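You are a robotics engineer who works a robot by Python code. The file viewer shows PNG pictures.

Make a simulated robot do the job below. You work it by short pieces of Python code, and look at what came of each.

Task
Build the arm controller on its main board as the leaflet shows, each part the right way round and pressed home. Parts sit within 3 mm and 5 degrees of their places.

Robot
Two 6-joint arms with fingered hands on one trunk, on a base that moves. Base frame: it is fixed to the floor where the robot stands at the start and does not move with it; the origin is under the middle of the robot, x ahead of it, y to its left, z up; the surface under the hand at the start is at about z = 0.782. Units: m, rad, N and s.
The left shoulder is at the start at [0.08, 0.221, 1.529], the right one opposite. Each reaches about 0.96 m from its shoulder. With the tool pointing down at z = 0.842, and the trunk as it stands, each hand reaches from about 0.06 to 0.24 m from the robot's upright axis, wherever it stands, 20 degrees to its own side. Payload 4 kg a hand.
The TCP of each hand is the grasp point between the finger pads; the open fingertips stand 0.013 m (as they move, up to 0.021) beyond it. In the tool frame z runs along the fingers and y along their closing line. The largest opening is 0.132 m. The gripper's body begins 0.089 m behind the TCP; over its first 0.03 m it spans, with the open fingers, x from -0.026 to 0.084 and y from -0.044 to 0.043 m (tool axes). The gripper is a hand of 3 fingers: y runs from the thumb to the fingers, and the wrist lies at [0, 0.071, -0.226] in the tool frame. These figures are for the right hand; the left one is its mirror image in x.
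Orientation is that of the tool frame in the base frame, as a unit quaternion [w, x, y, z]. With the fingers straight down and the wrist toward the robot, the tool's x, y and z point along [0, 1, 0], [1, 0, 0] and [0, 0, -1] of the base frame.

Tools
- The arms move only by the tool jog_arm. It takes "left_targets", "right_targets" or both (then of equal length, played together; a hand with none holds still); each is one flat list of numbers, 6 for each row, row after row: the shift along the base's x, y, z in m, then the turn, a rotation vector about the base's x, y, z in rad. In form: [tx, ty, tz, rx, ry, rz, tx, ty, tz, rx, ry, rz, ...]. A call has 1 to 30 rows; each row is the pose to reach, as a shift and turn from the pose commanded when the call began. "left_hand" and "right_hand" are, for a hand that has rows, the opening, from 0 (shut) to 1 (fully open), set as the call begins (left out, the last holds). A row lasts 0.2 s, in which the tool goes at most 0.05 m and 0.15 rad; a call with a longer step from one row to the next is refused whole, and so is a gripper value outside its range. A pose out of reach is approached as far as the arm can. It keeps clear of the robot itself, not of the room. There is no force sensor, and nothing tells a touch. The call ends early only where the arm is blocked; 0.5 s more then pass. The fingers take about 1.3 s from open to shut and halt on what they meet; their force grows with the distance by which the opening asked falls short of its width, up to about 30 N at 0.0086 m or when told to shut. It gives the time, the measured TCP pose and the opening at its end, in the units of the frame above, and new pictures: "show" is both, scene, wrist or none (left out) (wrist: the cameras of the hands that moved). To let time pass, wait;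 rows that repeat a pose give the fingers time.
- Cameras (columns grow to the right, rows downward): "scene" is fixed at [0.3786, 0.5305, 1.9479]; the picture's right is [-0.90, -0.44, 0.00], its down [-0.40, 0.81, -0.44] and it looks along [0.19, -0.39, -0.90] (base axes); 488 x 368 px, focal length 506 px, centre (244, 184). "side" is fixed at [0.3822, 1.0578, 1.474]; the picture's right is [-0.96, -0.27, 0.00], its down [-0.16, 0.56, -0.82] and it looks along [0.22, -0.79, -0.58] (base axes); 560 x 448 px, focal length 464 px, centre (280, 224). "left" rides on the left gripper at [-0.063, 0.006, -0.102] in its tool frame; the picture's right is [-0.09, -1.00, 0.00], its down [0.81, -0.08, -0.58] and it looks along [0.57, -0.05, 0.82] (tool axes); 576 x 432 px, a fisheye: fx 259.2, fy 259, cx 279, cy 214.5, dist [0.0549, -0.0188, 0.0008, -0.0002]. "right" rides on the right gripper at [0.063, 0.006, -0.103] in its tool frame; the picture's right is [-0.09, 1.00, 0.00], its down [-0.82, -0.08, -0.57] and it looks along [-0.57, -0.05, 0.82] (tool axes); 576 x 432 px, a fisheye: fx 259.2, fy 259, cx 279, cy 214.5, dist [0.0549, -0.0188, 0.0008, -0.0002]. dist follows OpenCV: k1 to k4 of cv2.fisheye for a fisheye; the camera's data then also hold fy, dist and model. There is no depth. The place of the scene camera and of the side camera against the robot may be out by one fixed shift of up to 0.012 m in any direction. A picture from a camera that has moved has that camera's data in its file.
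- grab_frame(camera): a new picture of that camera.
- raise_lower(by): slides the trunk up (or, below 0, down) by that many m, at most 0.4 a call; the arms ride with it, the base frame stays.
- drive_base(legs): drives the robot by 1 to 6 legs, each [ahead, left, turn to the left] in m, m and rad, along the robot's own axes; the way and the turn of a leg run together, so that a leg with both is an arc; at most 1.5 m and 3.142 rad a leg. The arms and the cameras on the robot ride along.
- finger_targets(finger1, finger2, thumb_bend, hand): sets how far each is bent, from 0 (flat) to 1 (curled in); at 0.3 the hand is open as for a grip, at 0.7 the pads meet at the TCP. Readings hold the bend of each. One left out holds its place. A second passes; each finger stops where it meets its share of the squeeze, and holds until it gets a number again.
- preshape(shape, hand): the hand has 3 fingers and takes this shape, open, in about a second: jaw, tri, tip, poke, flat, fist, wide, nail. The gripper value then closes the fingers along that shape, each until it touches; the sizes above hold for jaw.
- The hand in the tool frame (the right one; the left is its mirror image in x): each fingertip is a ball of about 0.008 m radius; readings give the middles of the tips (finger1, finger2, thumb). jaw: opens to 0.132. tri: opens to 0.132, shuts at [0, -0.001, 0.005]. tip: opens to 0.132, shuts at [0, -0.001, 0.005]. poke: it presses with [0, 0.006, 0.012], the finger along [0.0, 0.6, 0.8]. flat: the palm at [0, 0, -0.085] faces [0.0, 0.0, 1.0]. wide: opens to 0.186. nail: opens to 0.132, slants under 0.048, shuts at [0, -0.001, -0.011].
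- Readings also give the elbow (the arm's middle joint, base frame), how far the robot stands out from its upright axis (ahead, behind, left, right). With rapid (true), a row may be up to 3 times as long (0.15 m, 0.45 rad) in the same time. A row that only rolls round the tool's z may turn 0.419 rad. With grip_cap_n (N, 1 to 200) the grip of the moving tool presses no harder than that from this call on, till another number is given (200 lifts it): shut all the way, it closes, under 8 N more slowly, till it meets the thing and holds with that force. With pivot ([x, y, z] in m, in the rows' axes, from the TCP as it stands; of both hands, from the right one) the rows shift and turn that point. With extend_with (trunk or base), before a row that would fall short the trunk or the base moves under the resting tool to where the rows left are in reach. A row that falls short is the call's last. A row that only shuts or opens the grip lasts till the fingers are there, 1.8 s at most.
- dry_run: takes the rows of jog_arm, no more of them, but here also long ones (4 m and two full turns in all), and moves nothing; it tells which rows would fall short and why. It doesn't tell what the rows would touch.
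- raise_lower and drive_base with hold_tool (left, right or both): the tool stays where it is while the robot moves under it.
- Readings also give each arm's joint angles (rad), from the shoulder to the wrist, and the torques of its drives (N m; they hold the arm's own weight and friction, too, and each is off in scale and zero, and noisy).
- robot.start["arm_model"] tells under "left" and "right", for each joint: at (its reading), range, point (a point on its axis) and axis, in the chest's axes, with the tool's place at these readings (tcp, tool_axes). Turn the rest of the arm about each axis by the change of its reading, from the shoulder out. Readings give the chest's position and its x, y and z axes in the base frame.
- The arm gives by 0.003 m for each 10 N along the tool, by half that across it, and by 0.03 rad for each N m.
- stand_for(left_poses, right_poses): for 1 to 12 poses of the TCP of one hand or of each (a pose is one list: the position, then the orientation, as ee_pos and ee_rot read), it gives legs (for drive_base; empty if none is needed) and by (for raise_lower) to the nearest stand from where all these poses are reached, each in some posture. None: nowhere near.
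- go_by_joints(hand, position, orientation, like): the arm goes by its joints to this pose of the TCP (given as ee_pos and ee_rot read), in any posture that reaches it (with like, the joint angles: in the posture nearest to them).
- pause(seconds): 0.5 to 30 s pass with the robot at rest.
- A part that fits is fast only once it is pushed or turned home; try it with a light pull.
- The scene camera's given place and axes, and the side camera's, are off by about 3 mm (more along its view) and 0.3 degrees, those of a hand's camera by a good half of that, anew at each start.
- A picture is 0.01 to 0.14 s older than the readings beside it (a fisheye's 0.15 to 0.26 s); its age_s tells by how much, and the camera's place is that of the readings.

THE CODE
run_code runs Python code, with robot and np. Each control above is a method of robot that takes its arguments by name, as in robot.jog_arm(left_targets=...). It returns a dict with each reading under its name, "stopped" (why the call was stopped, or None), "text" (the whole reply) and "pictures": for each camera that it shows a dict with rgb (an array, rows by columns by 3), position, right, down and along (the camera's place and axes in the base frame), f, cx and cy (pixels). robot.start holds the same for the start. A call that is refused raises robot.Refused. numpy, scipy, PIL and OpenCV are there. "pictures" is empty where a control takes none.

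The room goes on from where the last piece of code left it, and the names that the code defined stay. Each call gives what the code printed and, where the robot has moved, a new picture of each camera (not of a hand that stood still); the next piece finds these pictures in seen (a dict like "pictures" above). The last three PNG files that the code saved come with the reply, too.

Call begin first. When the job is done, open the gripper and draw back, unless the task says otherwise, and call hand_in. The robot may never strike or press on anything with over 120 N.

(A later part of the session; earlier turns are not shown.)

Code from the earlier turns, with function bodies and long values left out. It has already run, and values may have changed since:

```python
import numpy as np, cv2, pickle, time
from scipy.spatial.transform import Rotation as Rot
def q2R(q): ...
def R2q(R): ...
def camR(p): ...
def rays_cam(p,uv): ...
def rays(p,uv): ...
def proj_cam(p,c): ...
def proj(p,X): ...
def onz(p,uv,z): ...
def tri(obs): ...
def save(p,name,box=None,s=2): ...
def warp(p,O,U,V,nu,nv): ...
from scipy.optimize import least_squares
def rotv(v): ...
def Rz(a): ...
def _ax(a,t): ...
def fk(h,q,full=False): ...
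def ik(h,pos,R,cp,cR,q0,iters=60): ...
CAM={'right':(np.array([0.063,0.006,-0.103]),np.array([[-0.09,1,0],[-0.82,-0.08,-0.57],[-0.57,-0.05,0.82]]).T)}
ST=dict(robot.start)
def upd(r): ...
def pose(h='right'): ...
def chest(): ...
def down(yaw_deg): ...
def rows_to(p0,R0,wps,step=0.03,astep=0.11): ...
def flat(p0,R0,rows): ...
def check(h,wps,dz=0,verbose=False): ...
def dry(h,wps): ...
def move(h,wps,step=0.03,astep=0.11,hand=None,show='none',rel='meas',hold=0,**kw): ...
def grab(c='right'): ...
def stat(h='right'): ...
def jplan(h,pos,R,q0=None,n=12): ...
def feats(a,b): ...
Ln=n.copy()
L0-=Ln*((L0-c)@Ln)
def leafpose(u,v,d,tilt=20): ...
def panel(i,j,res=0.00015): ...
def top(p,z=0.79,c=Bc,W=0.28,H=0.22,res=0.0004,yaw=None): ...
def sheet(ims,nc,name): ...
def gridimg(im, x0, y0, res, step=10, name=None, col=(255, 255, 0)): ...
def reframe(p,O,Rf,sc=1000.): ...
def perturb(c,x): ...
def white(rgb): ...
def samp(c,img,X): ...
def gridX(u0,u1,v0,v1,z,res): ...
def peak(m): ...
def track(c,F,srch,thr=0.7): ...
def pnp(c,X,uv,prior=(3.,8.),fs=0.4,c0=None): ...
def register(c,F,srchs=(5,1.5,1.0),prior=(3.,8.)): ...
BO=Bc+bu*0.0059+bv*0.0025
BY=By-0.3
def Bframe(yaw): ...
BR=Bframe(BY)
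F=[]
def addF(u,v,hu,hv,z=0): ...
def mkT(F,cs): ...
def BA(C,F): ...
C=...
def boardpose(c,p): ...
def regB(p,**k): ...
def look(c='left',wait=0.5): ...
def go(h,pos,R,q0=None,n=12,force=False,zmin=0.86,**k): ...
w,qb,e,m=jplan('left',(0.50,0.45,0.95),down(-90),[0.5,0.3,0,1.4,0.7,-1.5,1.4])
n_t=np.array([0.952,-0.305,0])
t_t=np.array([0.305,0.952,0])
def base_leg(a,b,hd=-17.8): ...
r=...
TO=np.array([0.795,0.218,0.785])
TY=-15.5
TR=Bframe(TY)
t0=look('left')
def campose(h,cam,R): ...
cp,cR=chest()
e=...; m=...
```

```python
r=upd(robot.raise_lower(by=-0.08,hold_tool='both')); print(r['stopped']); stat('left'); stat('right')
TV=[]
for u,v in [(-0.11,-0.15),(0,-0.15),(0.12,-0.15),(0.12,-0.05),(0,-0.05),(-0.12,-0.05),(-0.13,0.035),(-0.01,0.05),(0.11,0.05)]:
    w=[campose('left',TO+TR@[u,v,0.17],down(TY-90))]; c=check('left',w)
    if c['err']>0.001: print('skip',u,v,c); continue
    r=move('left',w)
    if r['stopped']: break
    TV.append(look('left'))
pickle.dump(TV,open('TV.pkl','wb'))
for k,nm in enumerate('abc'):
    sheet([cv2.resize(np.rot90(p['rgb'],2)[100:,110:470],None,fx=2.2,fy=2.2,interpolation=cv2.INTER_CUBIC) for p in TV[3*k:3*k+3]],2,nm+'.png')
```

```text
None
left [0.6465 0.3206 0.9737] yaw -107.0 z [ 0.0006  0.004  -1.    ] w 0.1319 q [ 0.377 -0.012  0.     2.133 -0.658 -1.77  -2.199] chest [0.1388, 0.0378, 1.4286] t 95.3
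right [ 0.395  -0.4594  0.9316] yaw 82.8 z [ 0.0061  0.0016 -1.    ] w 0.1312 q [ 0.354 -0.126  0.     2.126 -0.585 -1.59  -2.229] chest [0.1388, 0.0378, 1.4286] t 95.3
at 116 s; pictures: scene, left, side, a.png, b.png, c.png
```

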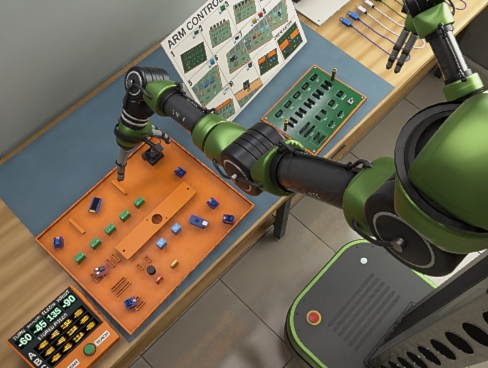

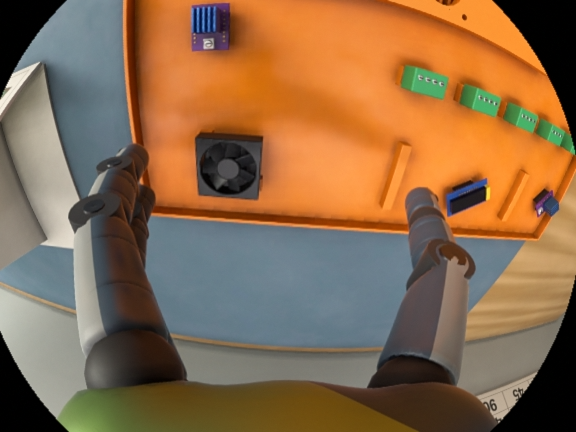

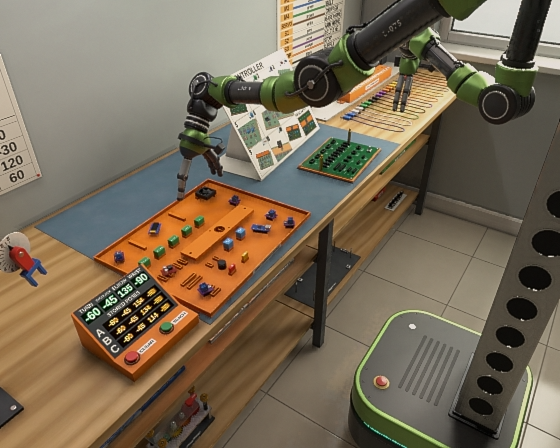

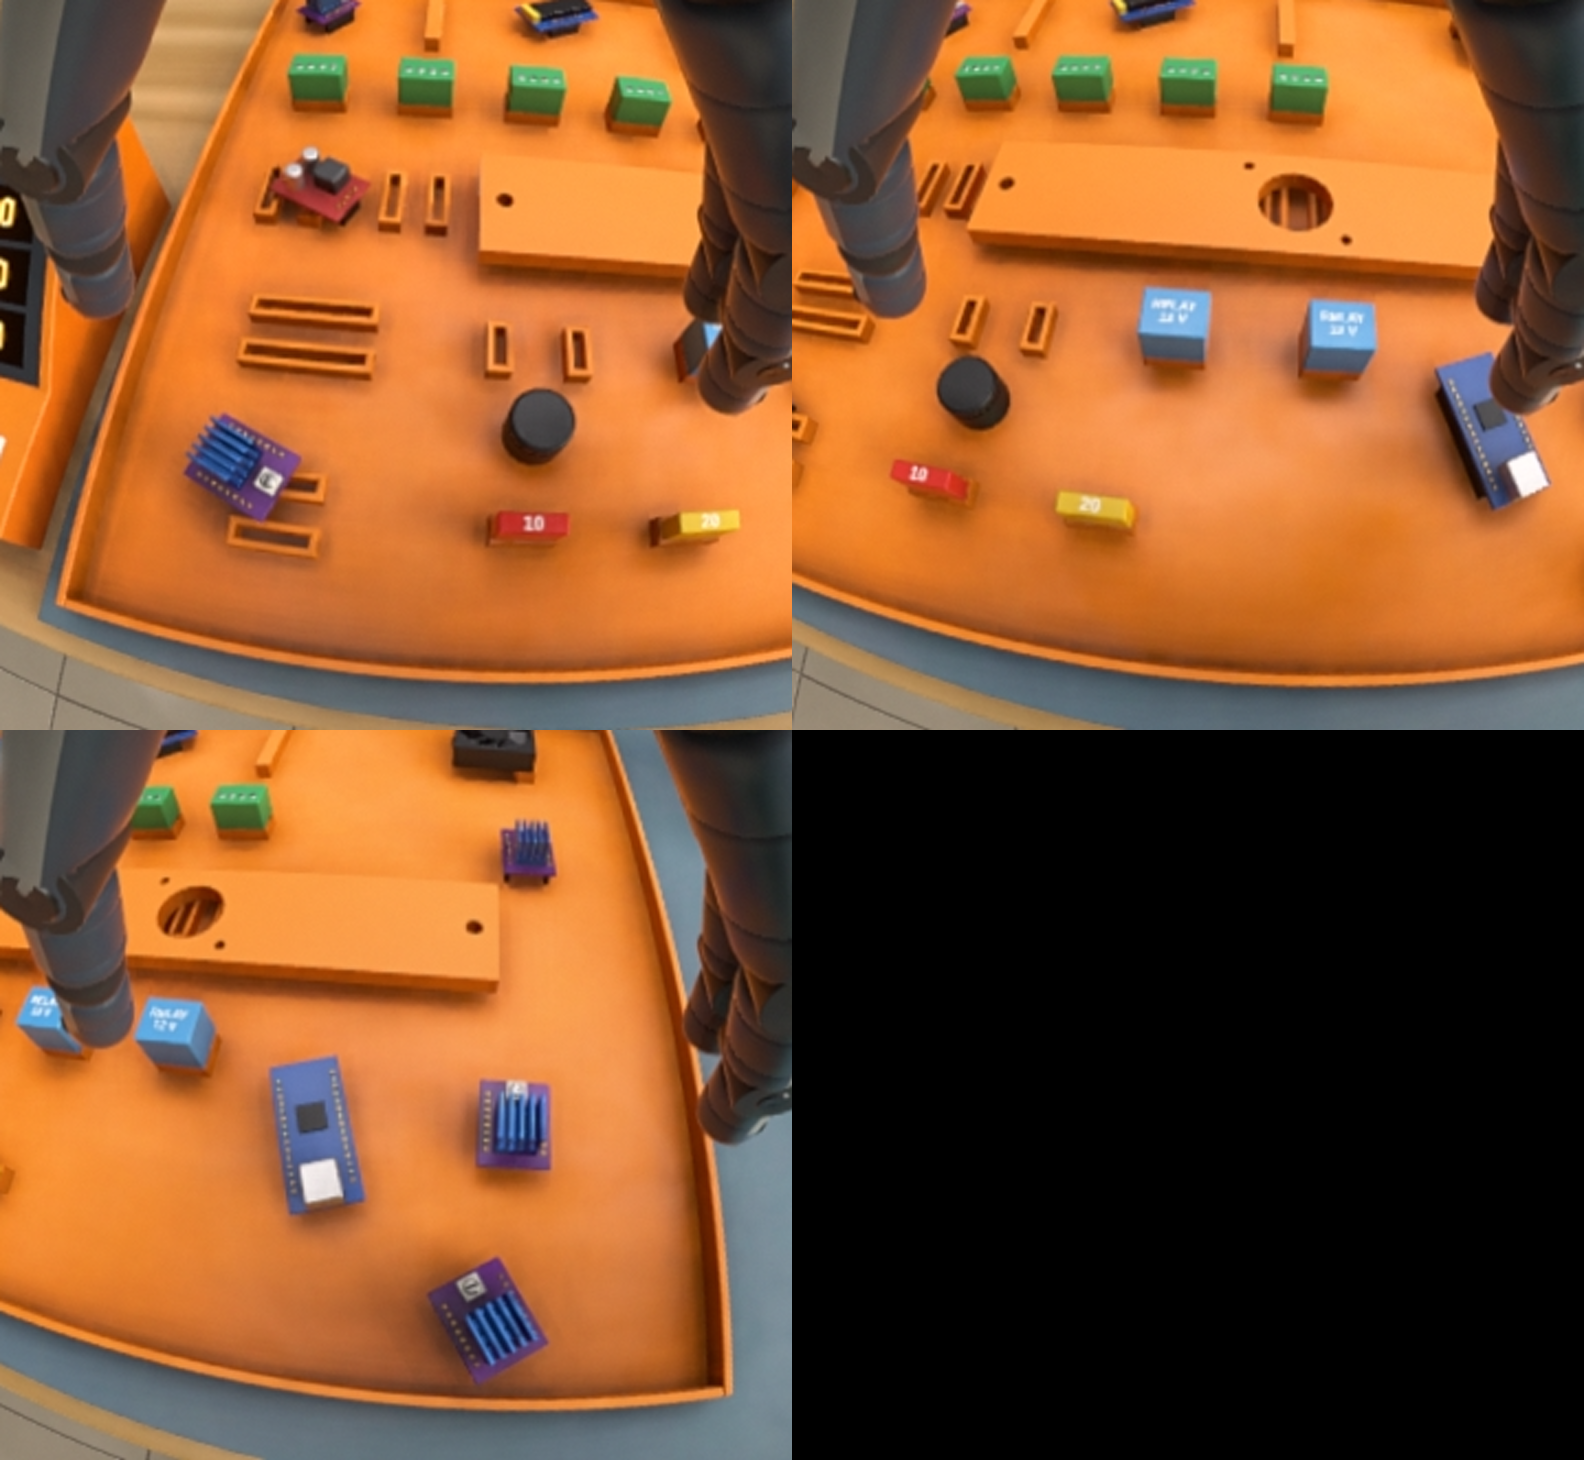

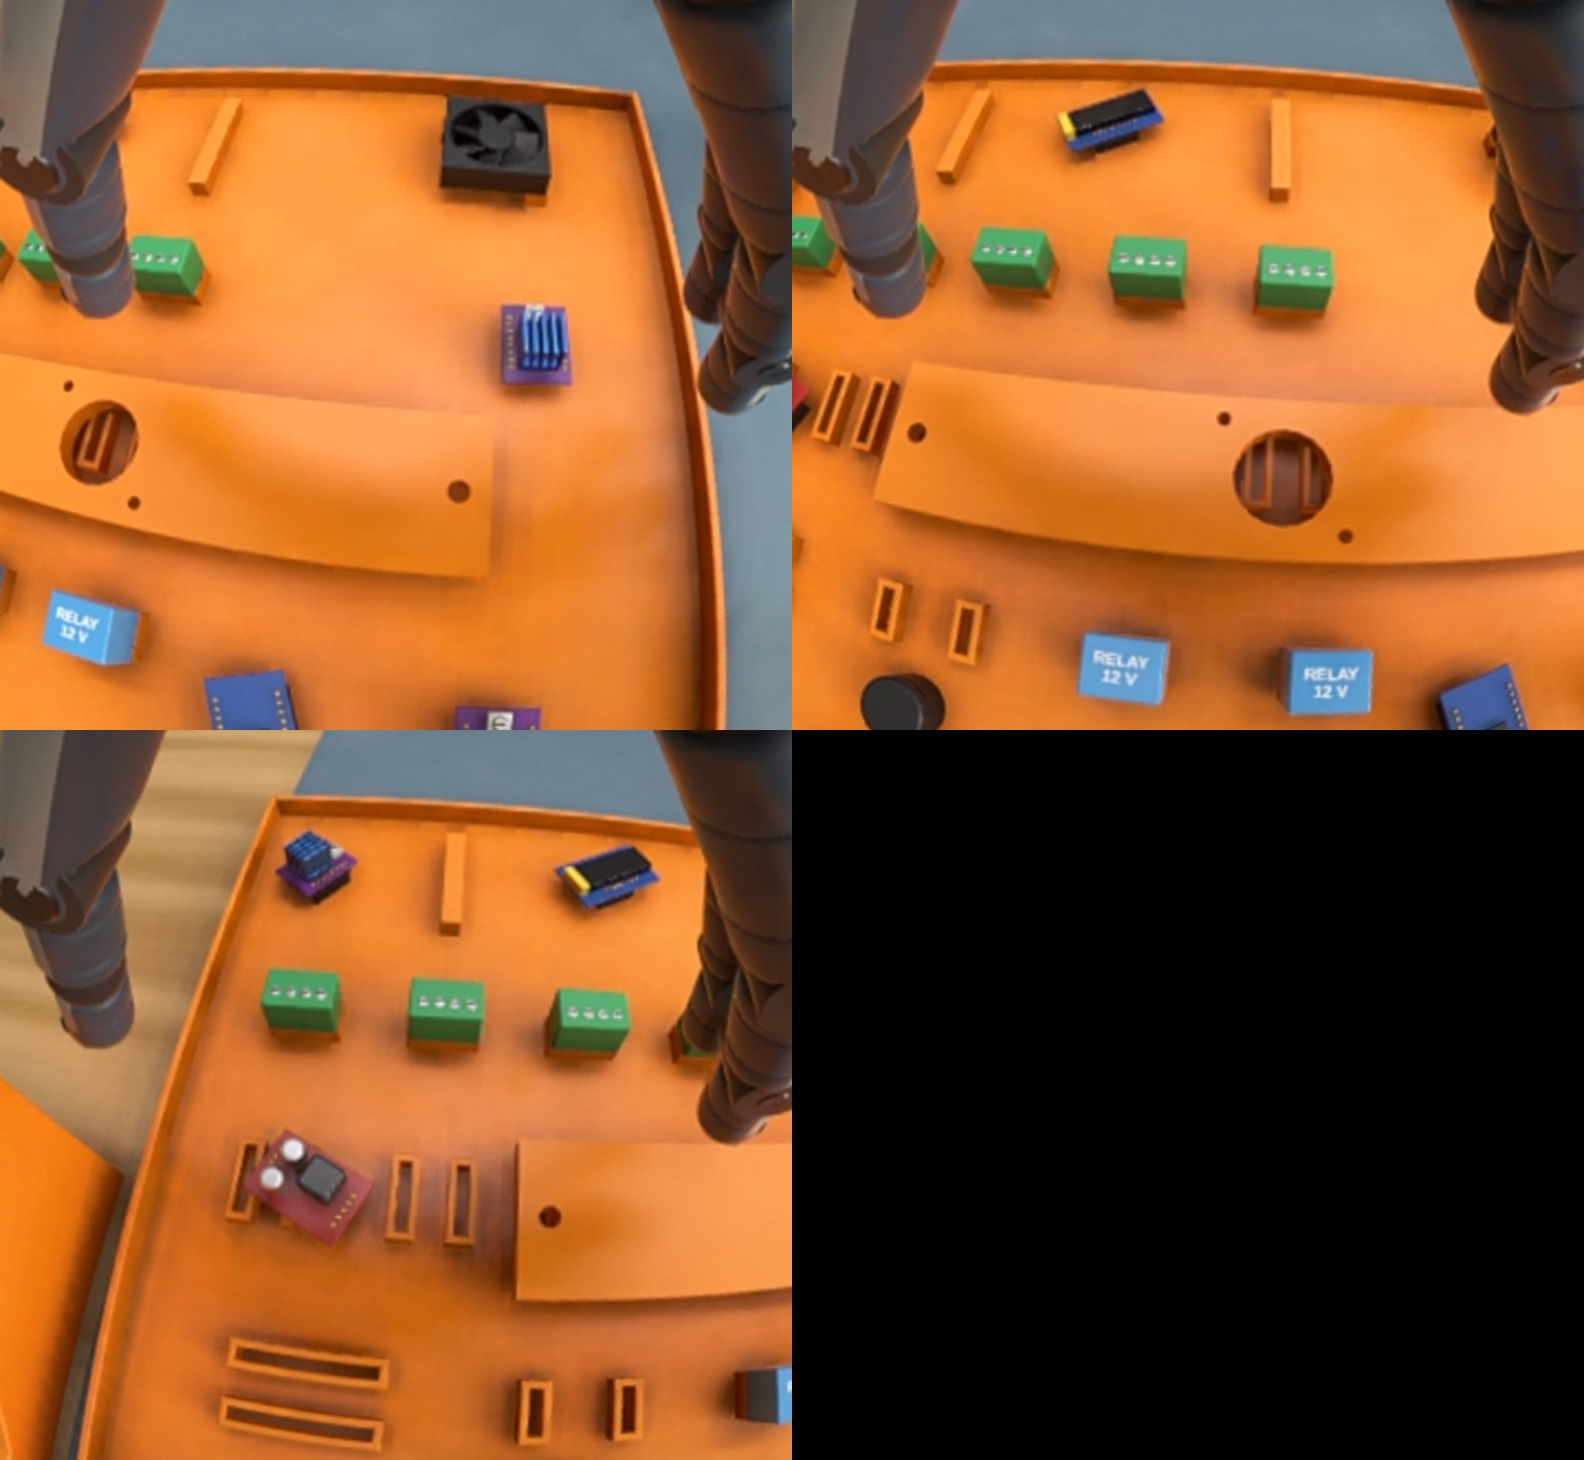

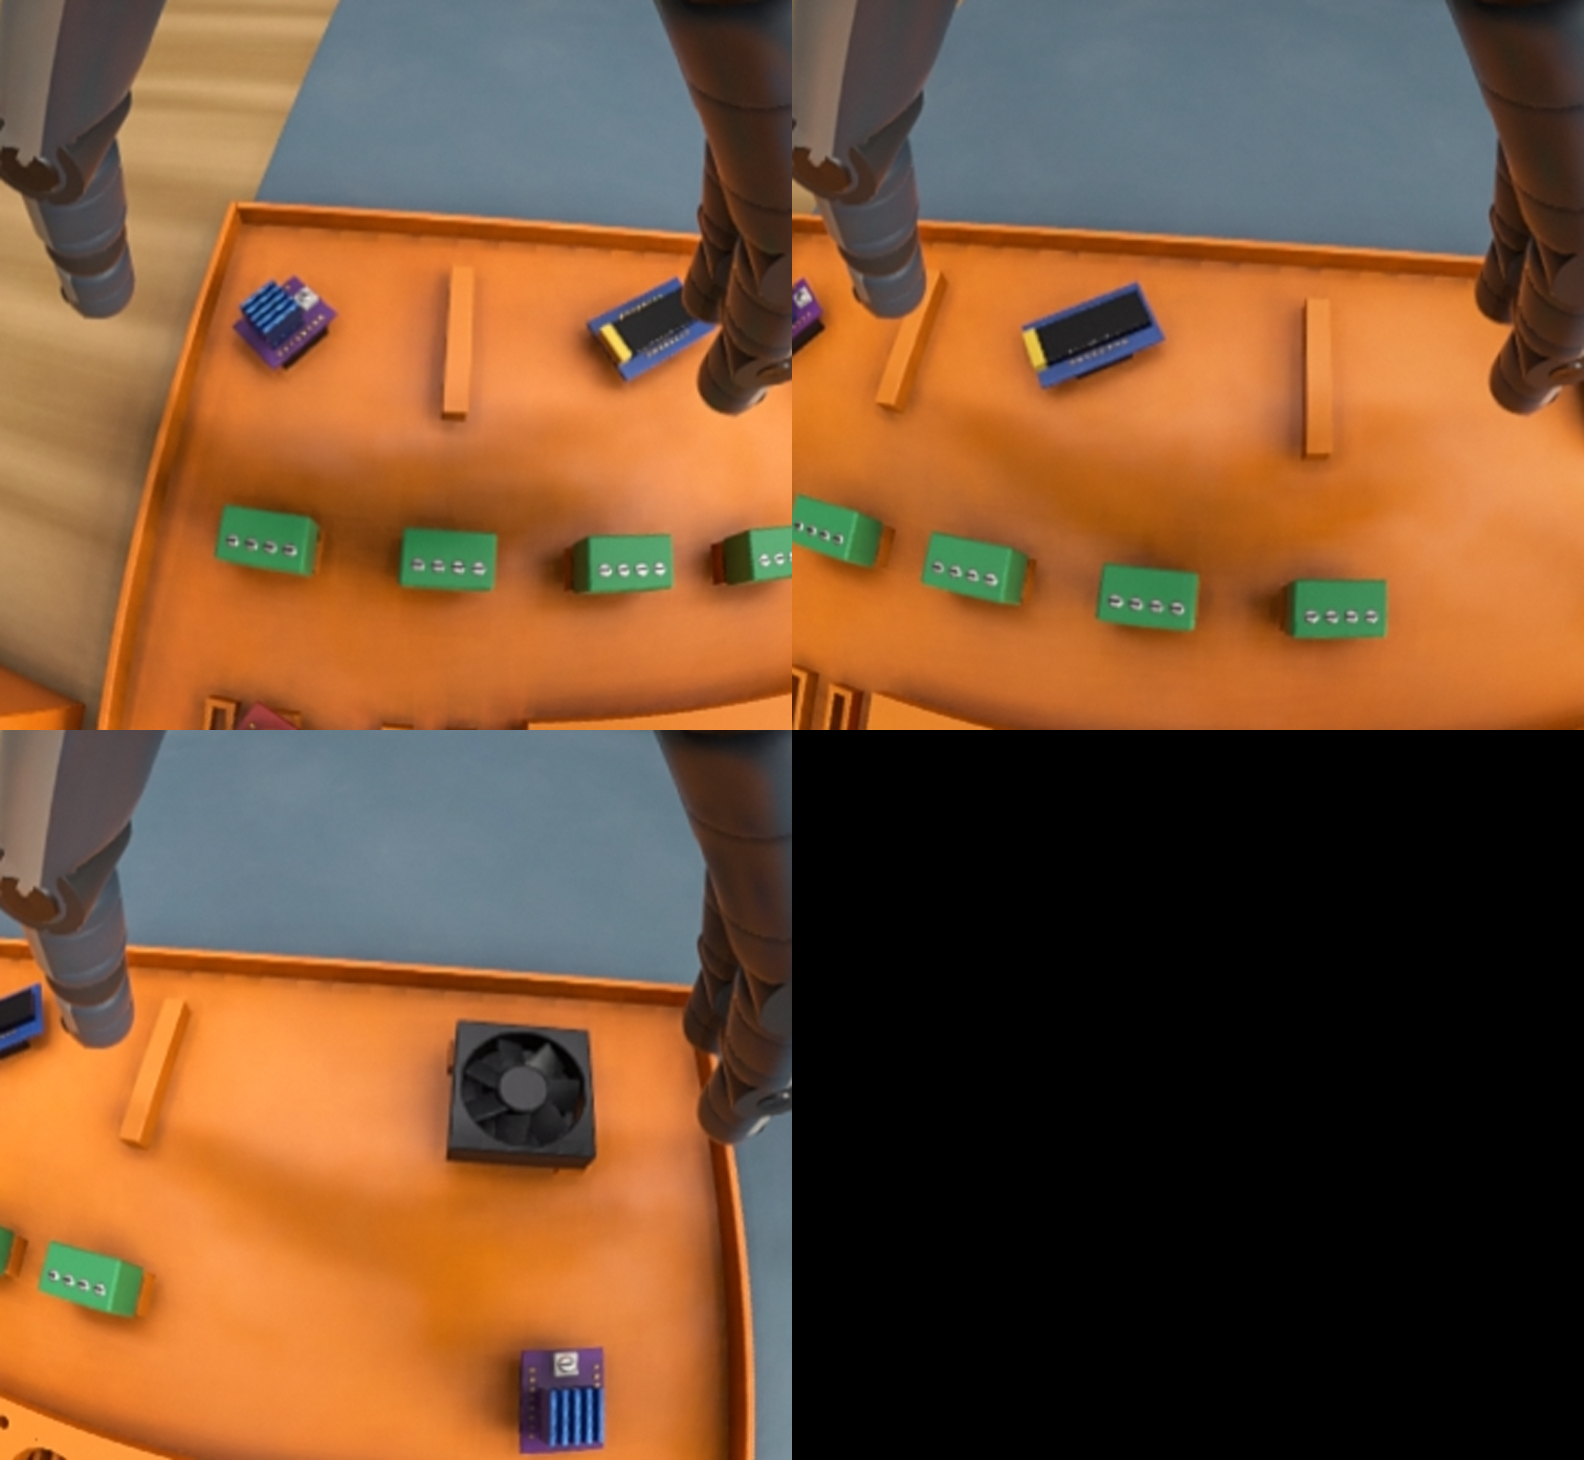

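```python
TC=[reframe(p,TO,TR) for p in TV]
from scipy.sparse import lil_matrix
def sift_ortho(c,z=8):
    X=gridX(-230,230,-190,190,z,0.33); im=samp(c,c['rgb'],X); uv=proj(c,X)
    mask=((uv[...,0]>160)&(uv[...,0]<400)&(uv[...,1]>5)&(uv[...,1]<300))|((uv[...,1]>5)&(uv[...,1]<135)&(np.hypot(uv[...,0]-279,uv[...,1]-214)<270))
    k,d=cv2.SIFT_create(contrastThreshold=0.02).detectAndCompute(cv2.cvtColor(im,cv2.COLOR_RGB2GRAY),mask.astype(np.uint8))
    pt=np.array([a.pt for a in k])-0.25; Xk=np.stack([-230+pt[:,0]*0.33,190-pt[:,1]*0.33,np.full(len(pt),z)],1)
    return Xk,proj(c,Xk),d
SF=[sift_ortho(c) for c in TC]; M=[]
for i in range(9):
    for j in range(i+1,9):
        D=np.linalg.norm(SF[i][2][:,None]-SF[j][2][None],axis=2); G=np.linalg.norm(SF[i][0][:,None]-SF[j][0][None],axis=2); D[G>22]=1e4
        for a in range(len(D)):
            o=np.argsort(D[a])[:2]
            if D[a,o[0]]<230 and D[a,o[0]]<0.75*D[a,o[1]]:
                x,e=tri([(TC[i],SF[i][1][a]),(TC[j],SF[j][1][o[0]])])
                if np.abs(e).max()<3 and -6<x[2]<35: M.append((i,j,SF[i][1][a],SF[j][1][o[0]],x))
print(len(M))
I_=np.array([m[0] for m in M]); J_=np.array([m[1] for m in M]); ra=rays_cam(TC[0],[m[2] for m in M]); rb=rays_cam(TC[0],[m[3] for m in M])
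def res(x):
    cs=[perturb(c,x[6*k:6*k+6]) for k,c in enumerate(TC)]; Ps=np.array([c['position'] for c in cs]); Rs=np.array([camR(c) for c in cs])
    a=np.einsum('nij,nj->ni',Rs[I_],ra); b=np.einsum('nij,nj->ni',Rs[J_],rb); t=Ps[J_]-Ps[I_]; t/=np.linalg.norm(t,axis=1)[:,None]
    na=np.cross(t,a); e=np.sum(na*b,1)/np.sqrt(np.sum(na**2,1)+np.sum(np.cross(t,b)**2,1))*259
    return np.r_[e,0.3*x/np.tile([1,1,1,3,3,3],9)]
r=least_squares(res,np.zeros(54),loss='cauchy',f_scale=0.4); print(r.x.reshape(9,6).round(1), np.median(np.abs(res(r.x*0)[:len(M)])),np.median(np.abs(r.fun[:len(M)])))
TC=[perturb(c,r.x[6*k:6*k+6]) for k,c in enumerate(TC)]
def ortho(c,u,v,z,h=20,res=0.1,step=5,hv=None):
    hv=hv or h
    return gridimg(samp(c,c['rgb'],gridX(u-h,u+h,v-hv,v+hv,z,res)),u-h,v+hv,res,step)
sheet([ortho(TC[k],-24,52,22,res=0.11) for k in (7,4,1,8)]+[ortho(TC[k],163,42,10,res=0.11) for k in (8,3,2,7)],4,'a.png')
```

```text
235
[[ 0.8  0.  -0.9  1.  -1.4 -0.5]
 [-1.   0.8 -0.9  0.7  1.4 -2.7]
 [ 0.8  0.1  1.2 -0.7 -0.1  6.9]
 [ 0.2 -1.3  1.2 -1.5  1.1 -0.3]
 [-0.  -0.3  0.1  1.1 -2.1 -1.3]
 [-0.2  0.5 -0.  -1.4  1.  -3. ]
 [-0.8 -0.5 -0.2 -1.6  3.2  0.7]
 [ 0.3 -0.3 -0.3 -0.2  0.6  2.9]
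 [-0.3  0.6  0.3  2.  -0.2  0.7]] 0.740404937877893 0.15387000052814445
at 116 s; pictures: a.png
```

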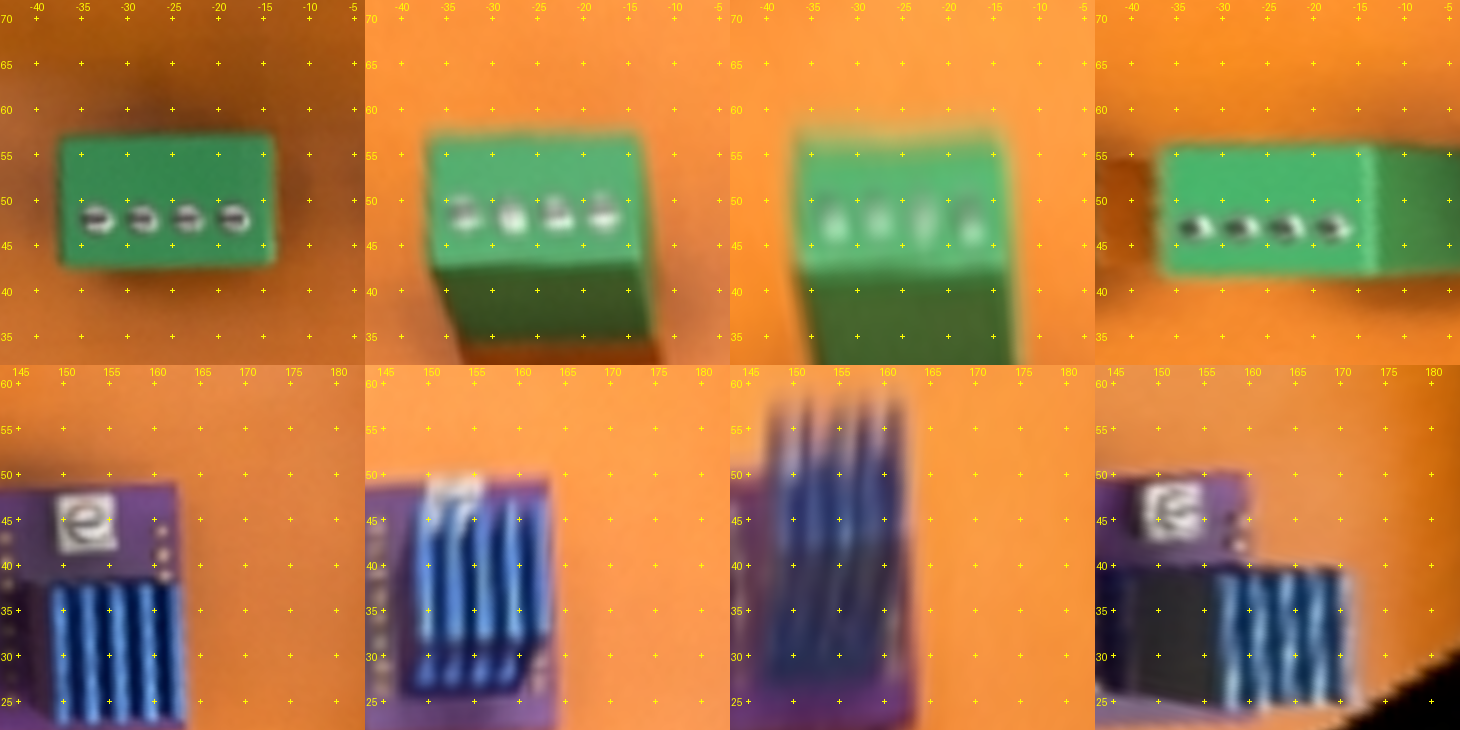

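```python
lib6 = r'''
from scipy.ndimage import map_coordinates
EDG=[]
for ax in range(3):
    o=[a for a in range(3) if a!=ax]
    for s1 in(-1,1):
        for s2 in(-1,1):
            a=np.zeros(3); a[o[0]]=s1; a[o[1]]=s2; d=np.zeros(3); d[ax]=1; EDG.append((a,d,ax))
def box(x,y,z0,z1,sx,sy,use='all'): return dict(c=np.array([x,y,(z0+z1)/2.]),h=np.array([sx/2.,sy/2.,(z1-z0)/2.]),use=use)
def cyl(x,y,z0,z1,r,use='all'): return dict(c=np.array([x,y,(z0+z1)/2.]),h=np.array([r,r,(z1-z0)/2.]),use=use,cyl=True)
def PR(ps): return Rz(ps[5])@rotv([ps[3],ps[4],0])
def msamples(B,sp=0.8,camp=None):
    bi=[];un=[];di=[]
    for k,b in enumerate(B):
        if b['use']=='none': continue
        if b.get('cyl'):
            n=max(10,int(2*np.pi*b['h'][0]/sp))
            for s in ((1,) if b['use']=='top' else (1,-1)):
                for t in np.arange(n)*2*np.pi/n: bi.append(k); un.append([np.cos(t),np.sin(t),s]); di.append([-np.sin(t),np.cos(t),0])
            if b['use']!='top' and camp is not None:
                d=camp[:2]-b['c'][:2]; a0=np.arctan2(d[1],d[0]); da=np.arccos(min(1,b['h'][0]/np.linalg.norm(d)))
                for t in(a0+da,a0-da):
                    for z in np.linspace(-.85,.85,max(2,int(2*b['h'][2]/sp))): bi.append(k); un.append([np.cos(t)*1.0001,np.sin(t)*1.0001,z]); di.append([0,0,1])
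            continue
        for a,d,ax in EDG:
            if b['use']=='top' and not(ax!=2 and a[2]>0): continue
            if b['use']=='nobot' and ax!=2 and a[2]<0: continue
            if b['use']=='notop' and ax!=2 and a[2]>0: continue
            L=b['h'][ax]
            if L<1.2: continue
            e=1-0.8/L
            for t in np.linspace(-e,e,max(2,int(2*L*e/sp))): bi.append(k); un.append(a+d*t); di.append(d)
    return np.array(bi),np.array(un),np.array(di,float)
def mpts(B,bi,un): return np.array([b['c'] for b in B])[bi]+np.array([b['h'] for b in B])[bi]*un
def hidden(B,X,camp,eps=0.03):
    D=camp-X; D=np.where(np.abs(D)<1e-9,1e-9,D); hid=np.zeros(len(X),bool)
    for b in B:
        h=b['h']-eps
        if h.min()<=0: continue
        t1=(b['c']-h-X)/D; t2=(b['c']+h-X)/D; lo=np.minimum(t1,t2); hi=np.maximum(t1,t2)
        if b.get('cyl'):
            o=X[:,:2]-b['c'][:2]; A=(D[:,:2]**2).sum(1); Bq=(o*D[:,:2]).sum(1); Cq=(o*o).sum(1)-h[0]**2; dis=Bq*Bq-A*Cq; sq=np.sqrt(np.maximum(dis,0))
            l=np.maximum(lo[:,2],(-Bq-sq)/A); u=np.minimum(hi[:,2],(-Bq+sq)/A); hid|=(dis>0)&(l<u)&(u>0)&(l<1)
        else:
            l=lo.max(1); u=hi.min(1); hid|=(l<u)&(u>0)&(l<1)
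    return hid
def caphid(caps,X,camp):
    hid=np.zeros(len(X),bool); D=camp-X; L=np.linalg.norm(D,axis=1); D=D/L[:,None]
    for a,b,r in caps:
        for t in np.linspace(0,1,max(2,int(np.linalg.norm(b-a)/2))):
            o=a+(b-a)*t-X; s=np.clip((o*D).sum(1),0,L); hid|=np.linalg.norm(o-s[:,None]*D,axis=1)<r
    return hid
def fimg(c):
    if 'fi' not in c: c['fi']=cv2.GaussianBlur(c['rgb'].astype(np.float32),(0,0),0.5)
    return c['fi']
def measure(c,uv,nrm,srch,thr=5):
    s=np.arange(-srch-0.75,srch+0.76,0.25); tg=np.stack([-nrm[:,1],nrm[:,0]],1); pr=0
    for k in(-0.8,0,0.8):
        g=(uv[:,None]+s[None,:,None]*nrm[:,None]+k*tg[:,None]).astype(np.float32)
        pr=pr+cv2.remap(fimg(c),g[...,0],g[...,1],cv2.INTER_CUBIC)/3
    G=np.linalg.norm(pr[:,4:]-pr[:,:-4],axis=2); s=s[2:-2]
    pk=np.zeros_like(G,bool); pk[:,1:-1]=(G[:,1:-1]>=G[:,:-2])&(G[:,1:-1]>G[:,2:])
    W=np.where(pk,np.sqrt(G)*np.exp(-0.5*(s/(0.8*srch))**2),0); i=np.clip(W.argmax(1),1,G.shape[1]-2); n=np.arange(len(i))
    a,b,d=G[n,i-1],G[n,i],G[n,i+1]; off=s[i]+0.25*np.clip(0.5*(a-d)/(a-2*b+d-1e-9),-1,1)
    return off,np.where((W.max(1)>0)&(b>thr),np.minimum(1,b/25.)**0.5,0)
def vis_samples(B,ps,c,occ=(),sp=0.8):
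    R=PR(ps); camp=R.T@(c['position']-ps[:3]); bi,un,di=msamples(B,sp,camp); X=mpts(B,bi,un)
    ok=~hidden(B,X,camp); Xw=X@R.T+ps[:3]
    if len(occ): ok&=~hidden(occ,Xw,c['position'])
    if 'caps' in c: ok&=~caphid(c['caps'],Xw,c['position'])
    uv=proj(c,Xw); ok&=(uv[:,0]>4)&(uv[:,0]<571)&(uv[:,1]>4)&(uv[:,1]<378)&(np.hypot(uv[:,0]-279,uv[:,1]-214.5)<290)
    if 'mask' in c: ok&=~c['mask'][np.clip(uv[:,1].round().astype(int),0,431),np.clip(uv[:,0].round().astype(int),0,575)]
    t=proj(c,Xw+di@R.T*0.1)-uv; L=np.linalg.norm(t,axis=1); ok&=L>0.03; t/=np.maximum(L,1e-9)[:,None]
    return bi[ok],un[ok],uv[ok],np.stack([-t[:,1],t[:,0]],1)[ok]
def fit(model,dims,ps,cams,free=(0,1,2,5),fd=(),srchs=(4,2.5,1.5,1.0),occ=(),sig=(3,3,3,.1,.1,.1),ps0=None,sd=2.):
    ps=np.array(ps,float); ps0=ps.copy() if ps0 is None else np.array(ps0,float); dims=dict(dims); d0=dict(dims); free=list(free); sig=np.array(sig,float)
    sc=np.array([1,1,1,.05,.05,.05])
    for sr in srchs:
        B=model(dims); ob=[]
        for c in cams:
            bi,un,uv,nr=vis_samples(B,ps,c,occ)
            if len(bi)<3: continue
            off,w=measure(c,uv,nr,sr); k=w>0; ob.append((c,bi[k],un[k],uv[k]+nr[k]*off[k,None],nr[k],w[k],len(bi)))
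        def unp(x):
            p=ps.copy(); p[free]+=x[:len(free)]*sc[free]; d=dict(dims)
            for k,v in zip(fd,x[len(free):]): d[k]=dims[k]+v
            return p,d
        def res(x,pri=True):
            p,d=unp(x); BB=model(d) if fd else B; R=PR(p)
            r=[((proj(c,mpts(BB,bi,un)@R.T+p[:3])-uv)*nr).sum(1)*w for c,bi,un,uv,nr,w,_ in ob]
            if pri: r+=[np.tile(0.5*((p-ps0)/sig)[free],4),np.array([0.5*(d[k]-d0[k])/sd for k in fd])]
            return np.concatenate(r)
        r=least_squares(res,np.zeros(len(free)+len(fd)),loss='cauchy',f_scale=max(0.3,sr/4.)); e=res(r.x,False); ps,dims=unp(r.x)
    info=dict(n=len(e),inl=round(float((np.abs(e)<0.5).sum()/max(1,sum(o[6] for o in ob))),2),med=round(float(np.median(np.abs(e))),2))
    return ps,dims,info
def overlay(c,items,center=None,h=45,s=5,occ=(),cols=((255,0,0),(255,255,0),(0,255,255),(255,0,255))):
    if center is None: center=items[0][1][:3]+PR(items[0][1])@items[0][0][0]['c']
    u,v=proj(c,center).round().astype(int); M=np.array([[s,0,-(u-h)*s],[0,s,-(v-h)*s]],float)
    im=cv2.warpAffine(c['rgb'],M,(2*h*s,2*h*s),flags=cv2.INTER_CUBIC)
    for k,(B,ps) in enumerate(items):
        for a in vis_samples(B,np.array(ps,float),c,occ,0.7)[2]:
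            x,y=(M@[a[0],a[1],1]).round().astype(int); im[max(y-1,0):max(y+1,0),max(x-1,0):max(x+1,0)]=cols[k%len(cols)]
    return im
def pp(ps): return '[%.2f %.2f %.2f | %.1f %.1f %.1f]'%(*ps[:3],*np.degrees(ps[3:]))
def rd(d): return {k:round(float(v),2) for k,v in d.items()}
'''
open('lib6.py','w').write(lib6); exec(lib6)
# part origin: top face centre for blocks
def m_term(d): return [box(0,0,-d['h'],0,d['l'],d['w'])]+[cyl(x*d['p'],d['sy'],0,0.3,1.6,'top') for x in(-1.5,-.5,.5,1.5)]
def m_block(d): return [box(0,0,-d['h'],0,d['l'],d['w'])]
D_term=dict(l=23.5,w=14.5,h=16,p=5,sy=-2)
def openmask(c):
    m=np.zeros((432,576),np.uint8)
    cv2.fillPoly(m,[np.array([(118,138),(152,142),(160,190),(150,260),(190,385),(70,400),(62,210),(90,175)]),np.array([(402,183),(440,183),(482,255),(470,395),(365,390),(405,255)])],1); return m>0
for c in TC: c['mask']=openmask(c)
TP={}
for i,u in enumerate([-172.5,-123.5,-74.5,-25.5,23.5]):
    cams=[c for c in TC if np.linalg.norm(c['position']-[u,50,22])<240]
    ps,d,inf=fit(m_term,D_term,[u,50,22,0,0,0],cams,fd=('l','w','h','p','sy')); print(pp(ps),rd(d),inf); TP['t%d'%i]=ps
ims=[overlay(TC[k],[(m_term(d),ps)],h=35) for k in (7,4,1,8)]
def m_drv(d): return [box(0,0,-d['t'],0,d['w'],d['l']),box(0,d['hy'],0,d['hh'],d['hw'],d['hl'],'nobot'),box(0,d['py'],0,d['ph'],d['pw'],d['pw'],'top')]
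D_drv=dict(w=22,l=27,t=1.6,hy=3.5,hh=11,hw=13,hl=14,py=-9,ph=2,pw=6)
psd,dd,inf=fit(m_drv,D_drv,[152,35.5,9,0,0,np.pi],[TC[k] for k in (8,3,2,7)],fd=('w','l','hy','hh','hw','hl','py','ph','pw')); print(pp(psd),rd(dd),inf)
ims+=[overlay(TC[k],[(m_drv(dd),psd)],h=35) for k in (8,3,2,7)]
sheet(ims,4,'a.png')
```

```text
[-170.49 48.72 23.35 | 0.0 0.0 0.3] {'l': 20.46, 'w': 14.43, 'h': 14.36, 'p': 5.3, 'sy': -1.13} {'n': 458, 'inl': 0.6, 'med': 0.21}
[-121.72 49.13 22.93 | 0.0 0.0 0.2] {'l': 23.63, 'w': 14.46, 'h': 14.47, 'p': 5.11, 'sy': -1.93} {'n': 440, 'inl': 0.64, 'med': 0.18}
[-73.03 49.43 22.72 | 0.0 0.0 0.2] {'l': 23.25, 'w': 14.41, 'h': 14.65, 'p': 5.03, 'sy': -1.94} {'n': 914, 'inl': 0.68, 'med': 0.22}
[-25.45 49.77 22.87 | 0.0 0.0 0.3] {'l': 23.27, 'w': 14.47, 'h': 14.82, 'p': 4.98, 'sy': -1.93} {'n': 697, 'inl': 0.67, 'med': 0.22}
[22.39 50.32 22.01 | 0.0 0.0 0.6] {'l': 24.41, 'w': 14.57, 'h': 14.62, 'p': 5.0, 'sy': -1.99} {'n': 825, 'inl': 0.59, 'med': 0.28}
[152.47 35.48 8.66 | 0.0 0.0 182.1] {'w': 22.08, 'l': 26.58, 't': 1.6, 'hy': 4.09, 'hh': 11.64, 'hw': 12.12, 'hl': 14.21, 'py': -9.14, 'ph': 0.86, 'pw': 6.21} {'n': 794, 'inl': 0.55, 'med': 0.31}
at 116 s; pictures: a.png
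```

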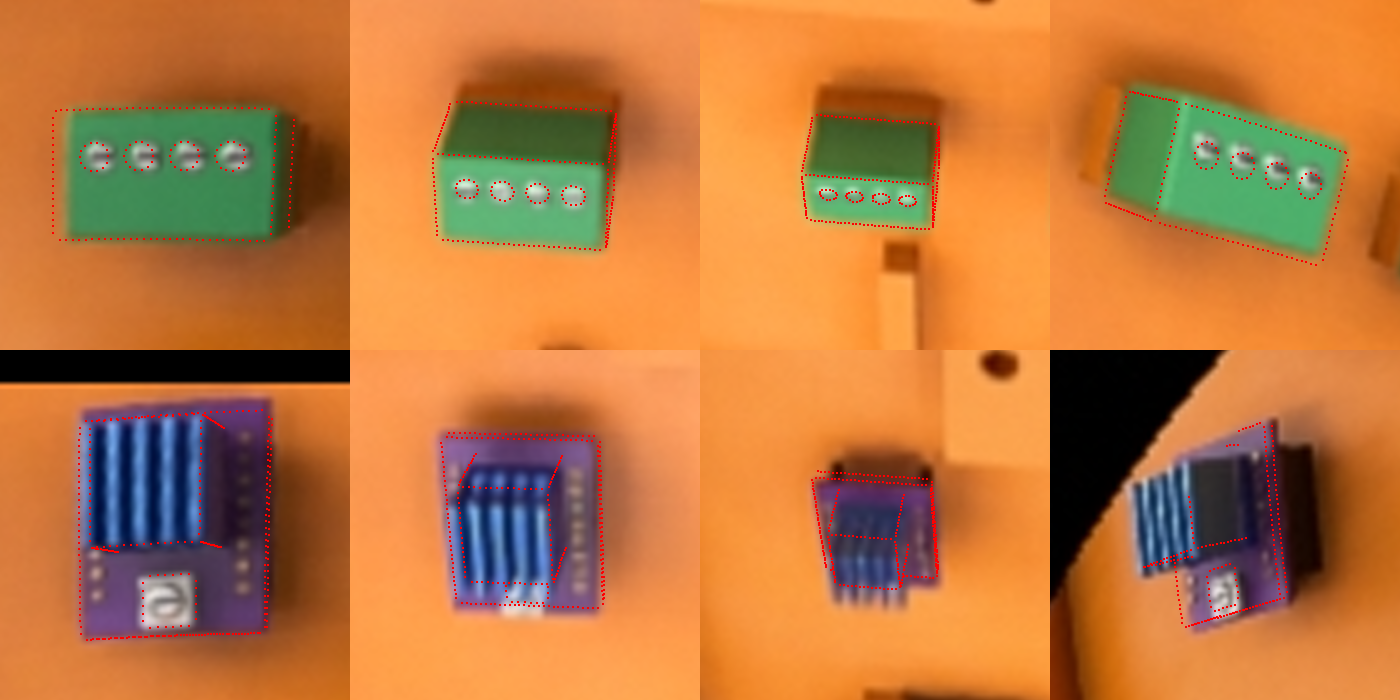

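```python
move('right',[((0.36,-0.60,0.95),down(70))]); stat('right')
w=[((0.80,0.12,0.90),down(-115)),((0.66,0.05,0.91),down(-150))]
print(check('left',w)); move('left',w)
r=upd(robot.raise_lower(by=0.04,hold_tool='both'))
def Bpos(u,v,z): return BO+BR@np.array([u,v,z])/1000.
w=[((0.58,-0.15,0.90),down(BY-180))]; print(check('left',w)); move('left',w); stat('left')
LV=[]
views=[(-110,0,185,-180,0),(-70,45,180,-180,0),(-70,-50,180,-180,0),(0,-50,180,-180,0),(0,40,180,-180,0),(50,0,185,-180,0),(-20,0,190,-205,0),(-40,-40,180,-150,0),(30,-50,180,-130,8),(-50,-70,180,-115,12),(-110,-20,175,-180,15)]
for u,v,h,yaw,tl in views:
    Rw=down(BY+yaw); R=rotv(Rw[:,1]*np.radians(tl))@Rw
    w=[campose('left',Bpos(u,v,h),R)]
    c=check('left',w); p=w[0][0]
    tips=np.array([p+R@t for t in [[0.02,0.083,0.013],[-0.02,0.083,0.013],[0,-0.083,0.013]]])
    print(p,c['err'],c['minmargin'],'leaf',((tips-L0)@Ln).min().round(3),'z',tips[:,2].min().round(3))
    if c['err']>0.001 or ((tips-L0)@Ln).min()<0.015 or tips[:,2].min()<0.852: print('skip'); continue
    r=move('left',w)
    if r['stopped']: break
    LV.append(look('left'))
LC=[regB(p) for p in LV]
for c,p in zip(LC,LV):
    o,Rb=boardpose(c,p); print(c['nfeat'],round(c['rms'],2),o,np.degrees(Rot.from_matrix(Rb@BR.T).as_rotvec()))
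pickle.dump(LV,open('LV.pkl','wb'))
```

```text
right [ 0.3612 -0.5992  0.9499] yaw 70.2 z [-0.0043 -0.0013 -1.    ] w 0.1312 q [ 0.661  0.127  0.     1.899 -0.557 -1.574 -2.318] chest [0.1422, 0.0363, 1.4278] t 118.0
{'err': 0.0001, 'minmargin': 0.35, 'endmargin': 0.45, 'maxstep': np.float64(0.22), 'q': array([-0.2795,  0.0259,  0.    ,  1.8936, -0.6089, -1.5596, -2.1465]), 'n': 10}
{'err': 0.0, 'minmargin': 0.55, 'endmargin': 0.65, 'maxstep': np.float64(0.06), 'q': array([-0.6917,  0.1245,  0.    ,  1.6324, -0.4785, -1.244 , -2.3557]), 'n': 8}
left [ 0.5807 -0.1508  0.899 ] yaw 166.2 z [-0.0007 -0.0056 -1.    ] w 0.1319 q [-0.695  0.117  0.     1.641 -0.48  -1.243 -2.353] chest [0.1398, 0.0365, 1.4665] t 124.4
[ 0.5746 -0.2399  0.8729] 0.0 0.69 leaf 0.094 z 0.86
[ 0.6087 -0.2895  0.8679] 0.0 0.84 leaf 0.053 z 0.855
[ 0.5165 -0.2668  0.8679] 0.0 0.79 leaf 0.136 z 0.855
[ 0.4998 -0.3348  0.8679] 0.0 0.79 leaf 0.137 z 0.855
[ 0.5872 -0.3563  0.8679] 0.0001 0.4 leaf 0.059 z 0.855
[ 0.5364 -0.3953  0.8729] 0.0164 0.2 leaf 0.097 z 0.86
skip
[ 0.5278 -0.3176  0.8779] 0.0 0.5 leaf 0.129 z 0.865
[ 0.5512 -0.2946  0.8679] 0.0 0.6 leaf 0.11 z 0.855
[ 0.5513 -0.3598  0.8776] 0.0083 0.37 leaf 0.117 z 0.862
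skip
[ 0.5691 -0.2665  0.8831] 0.0 0.3 leaf 0.137 z 0.866
[ 0.5494 -0.2587  0.8825] 0.0 0.36 leaf 0.117 z 0.865
11 0.38 [ 0.5588 -0.2834  0.7901] [-0.0126  0.1547  0.0985]
10 0.26 [ 0.5579 -0.2825  0.7909] [0.0847 0.301  0.0228]
13 0.21 [ 0.5596 -0.282   0.7916] [0.1062 0.0111 0.0633]
11 0.35 [ 0.5596 -0.2816  0.792 ] [0.0956 0.1273 0.0397]
9 0.3 [ 0.5586 -0.2828  0.792 ] [0.0469 0.1695 0.0093]
9 0.33 [ 0.5592 -0.282   0.7903] [-0.2176  0.045   0.2046]
15 0.33 [ 0.558  -0.2814  0.7908] [0.1021 0.0548 0.0093]
14 0.15 [ 0.5565 -0.2828  0.7912] [-0.1265  0.0931  0.0181]
13 0.32 [ 0.5588 -0.2835  0.7915] [0.0558 0.0111 0.0549]
at 146 s; pictures: scene, right, left, side
```

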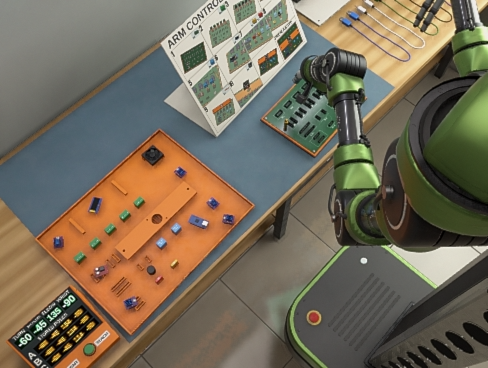

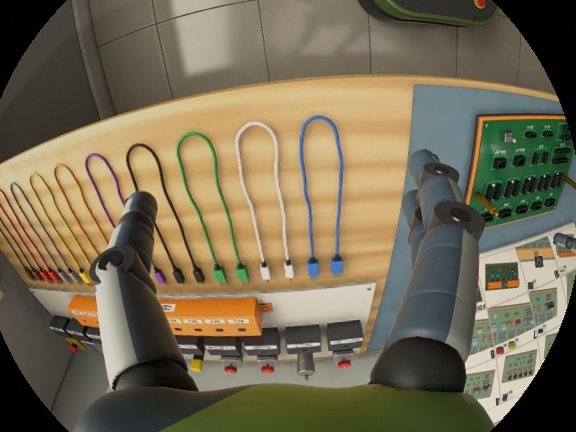

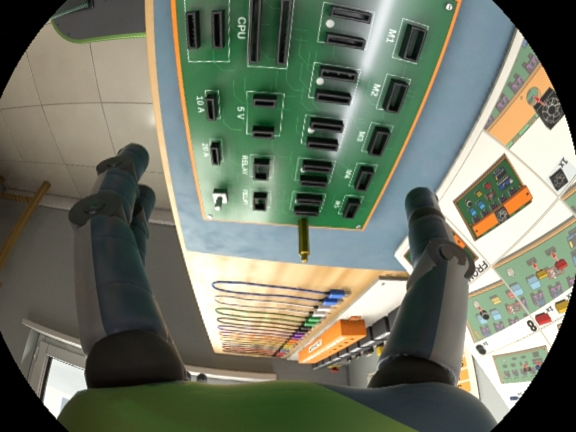

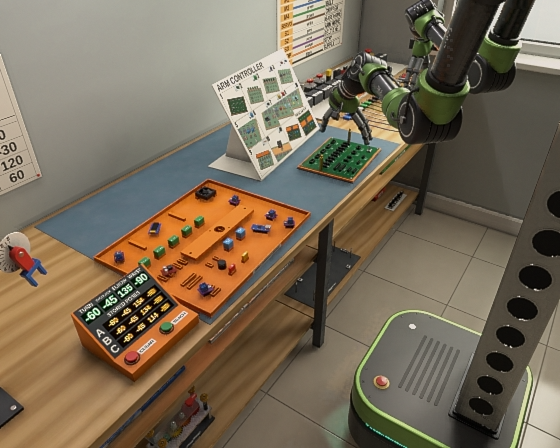

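```python
CA=[register(c,F,(1.5,1.0),(50,100)) for c in C]+[register(c,F,(1.5,1.0),(50,100)) for c in LC]
for c in CA[9:]: c['mask']=openmask(c)
mr=np.zeros((432,576),np.uint8); cv2.fillPoly(mr,[np.array([(405,143),(440,148),(492,215),(485,395),(365,390),(396,195)]),np.array([(122,186),(162,186),(160,260),(195,385),(100,400),(84,260)])],1)
for c in CA[:9]: c['mask']=mr>0
for it in range(2):
    BA(CA,F); mkT(F,CA); CA=[register(c,F,(1.5,1.0),(50,100)) for c in CA]
print([(c['nfeat'],round(c['rms'],2)) for c in CA])
X=gridX(-125,125,-95,95,0,0.16); st=[]
for c in CA:
    im=samp(c,c['rgb'],X).astype(np.float32); uv=proj(c,X).round().astype(int)
    bad=(uv[...,0]<2)|(uv[...,0]>573)|(uv[...,1]<2)|(uv[...,1]>380); bad|=c['mask'][np.clip(uv[...,1],0,431),np.clip(uv[...,0],0,575)]
    im[bad]=np.nan; st.append(im)
med=np.nan_to_num(np.nanmedian(np.array(st),0)).astype(np.uint8); gridimg(med,-125,95,0.16,10,'a.png');
```

```text
[(18, 0.28), (19, 0.25), (11, 0.39), (16, 0.21), (15, 0.15), (13, 0.41), (11, 0.22), (11, 0.43), (15, 0.19), (12, 0.28), (11, 0.23), (14, 0.18), (11, 0.28), (9, 0.18), (9, 0.24), (16, 0.25), (15, 0.11), (15, 0.26)]
at 146 s; pictures: a.png
```

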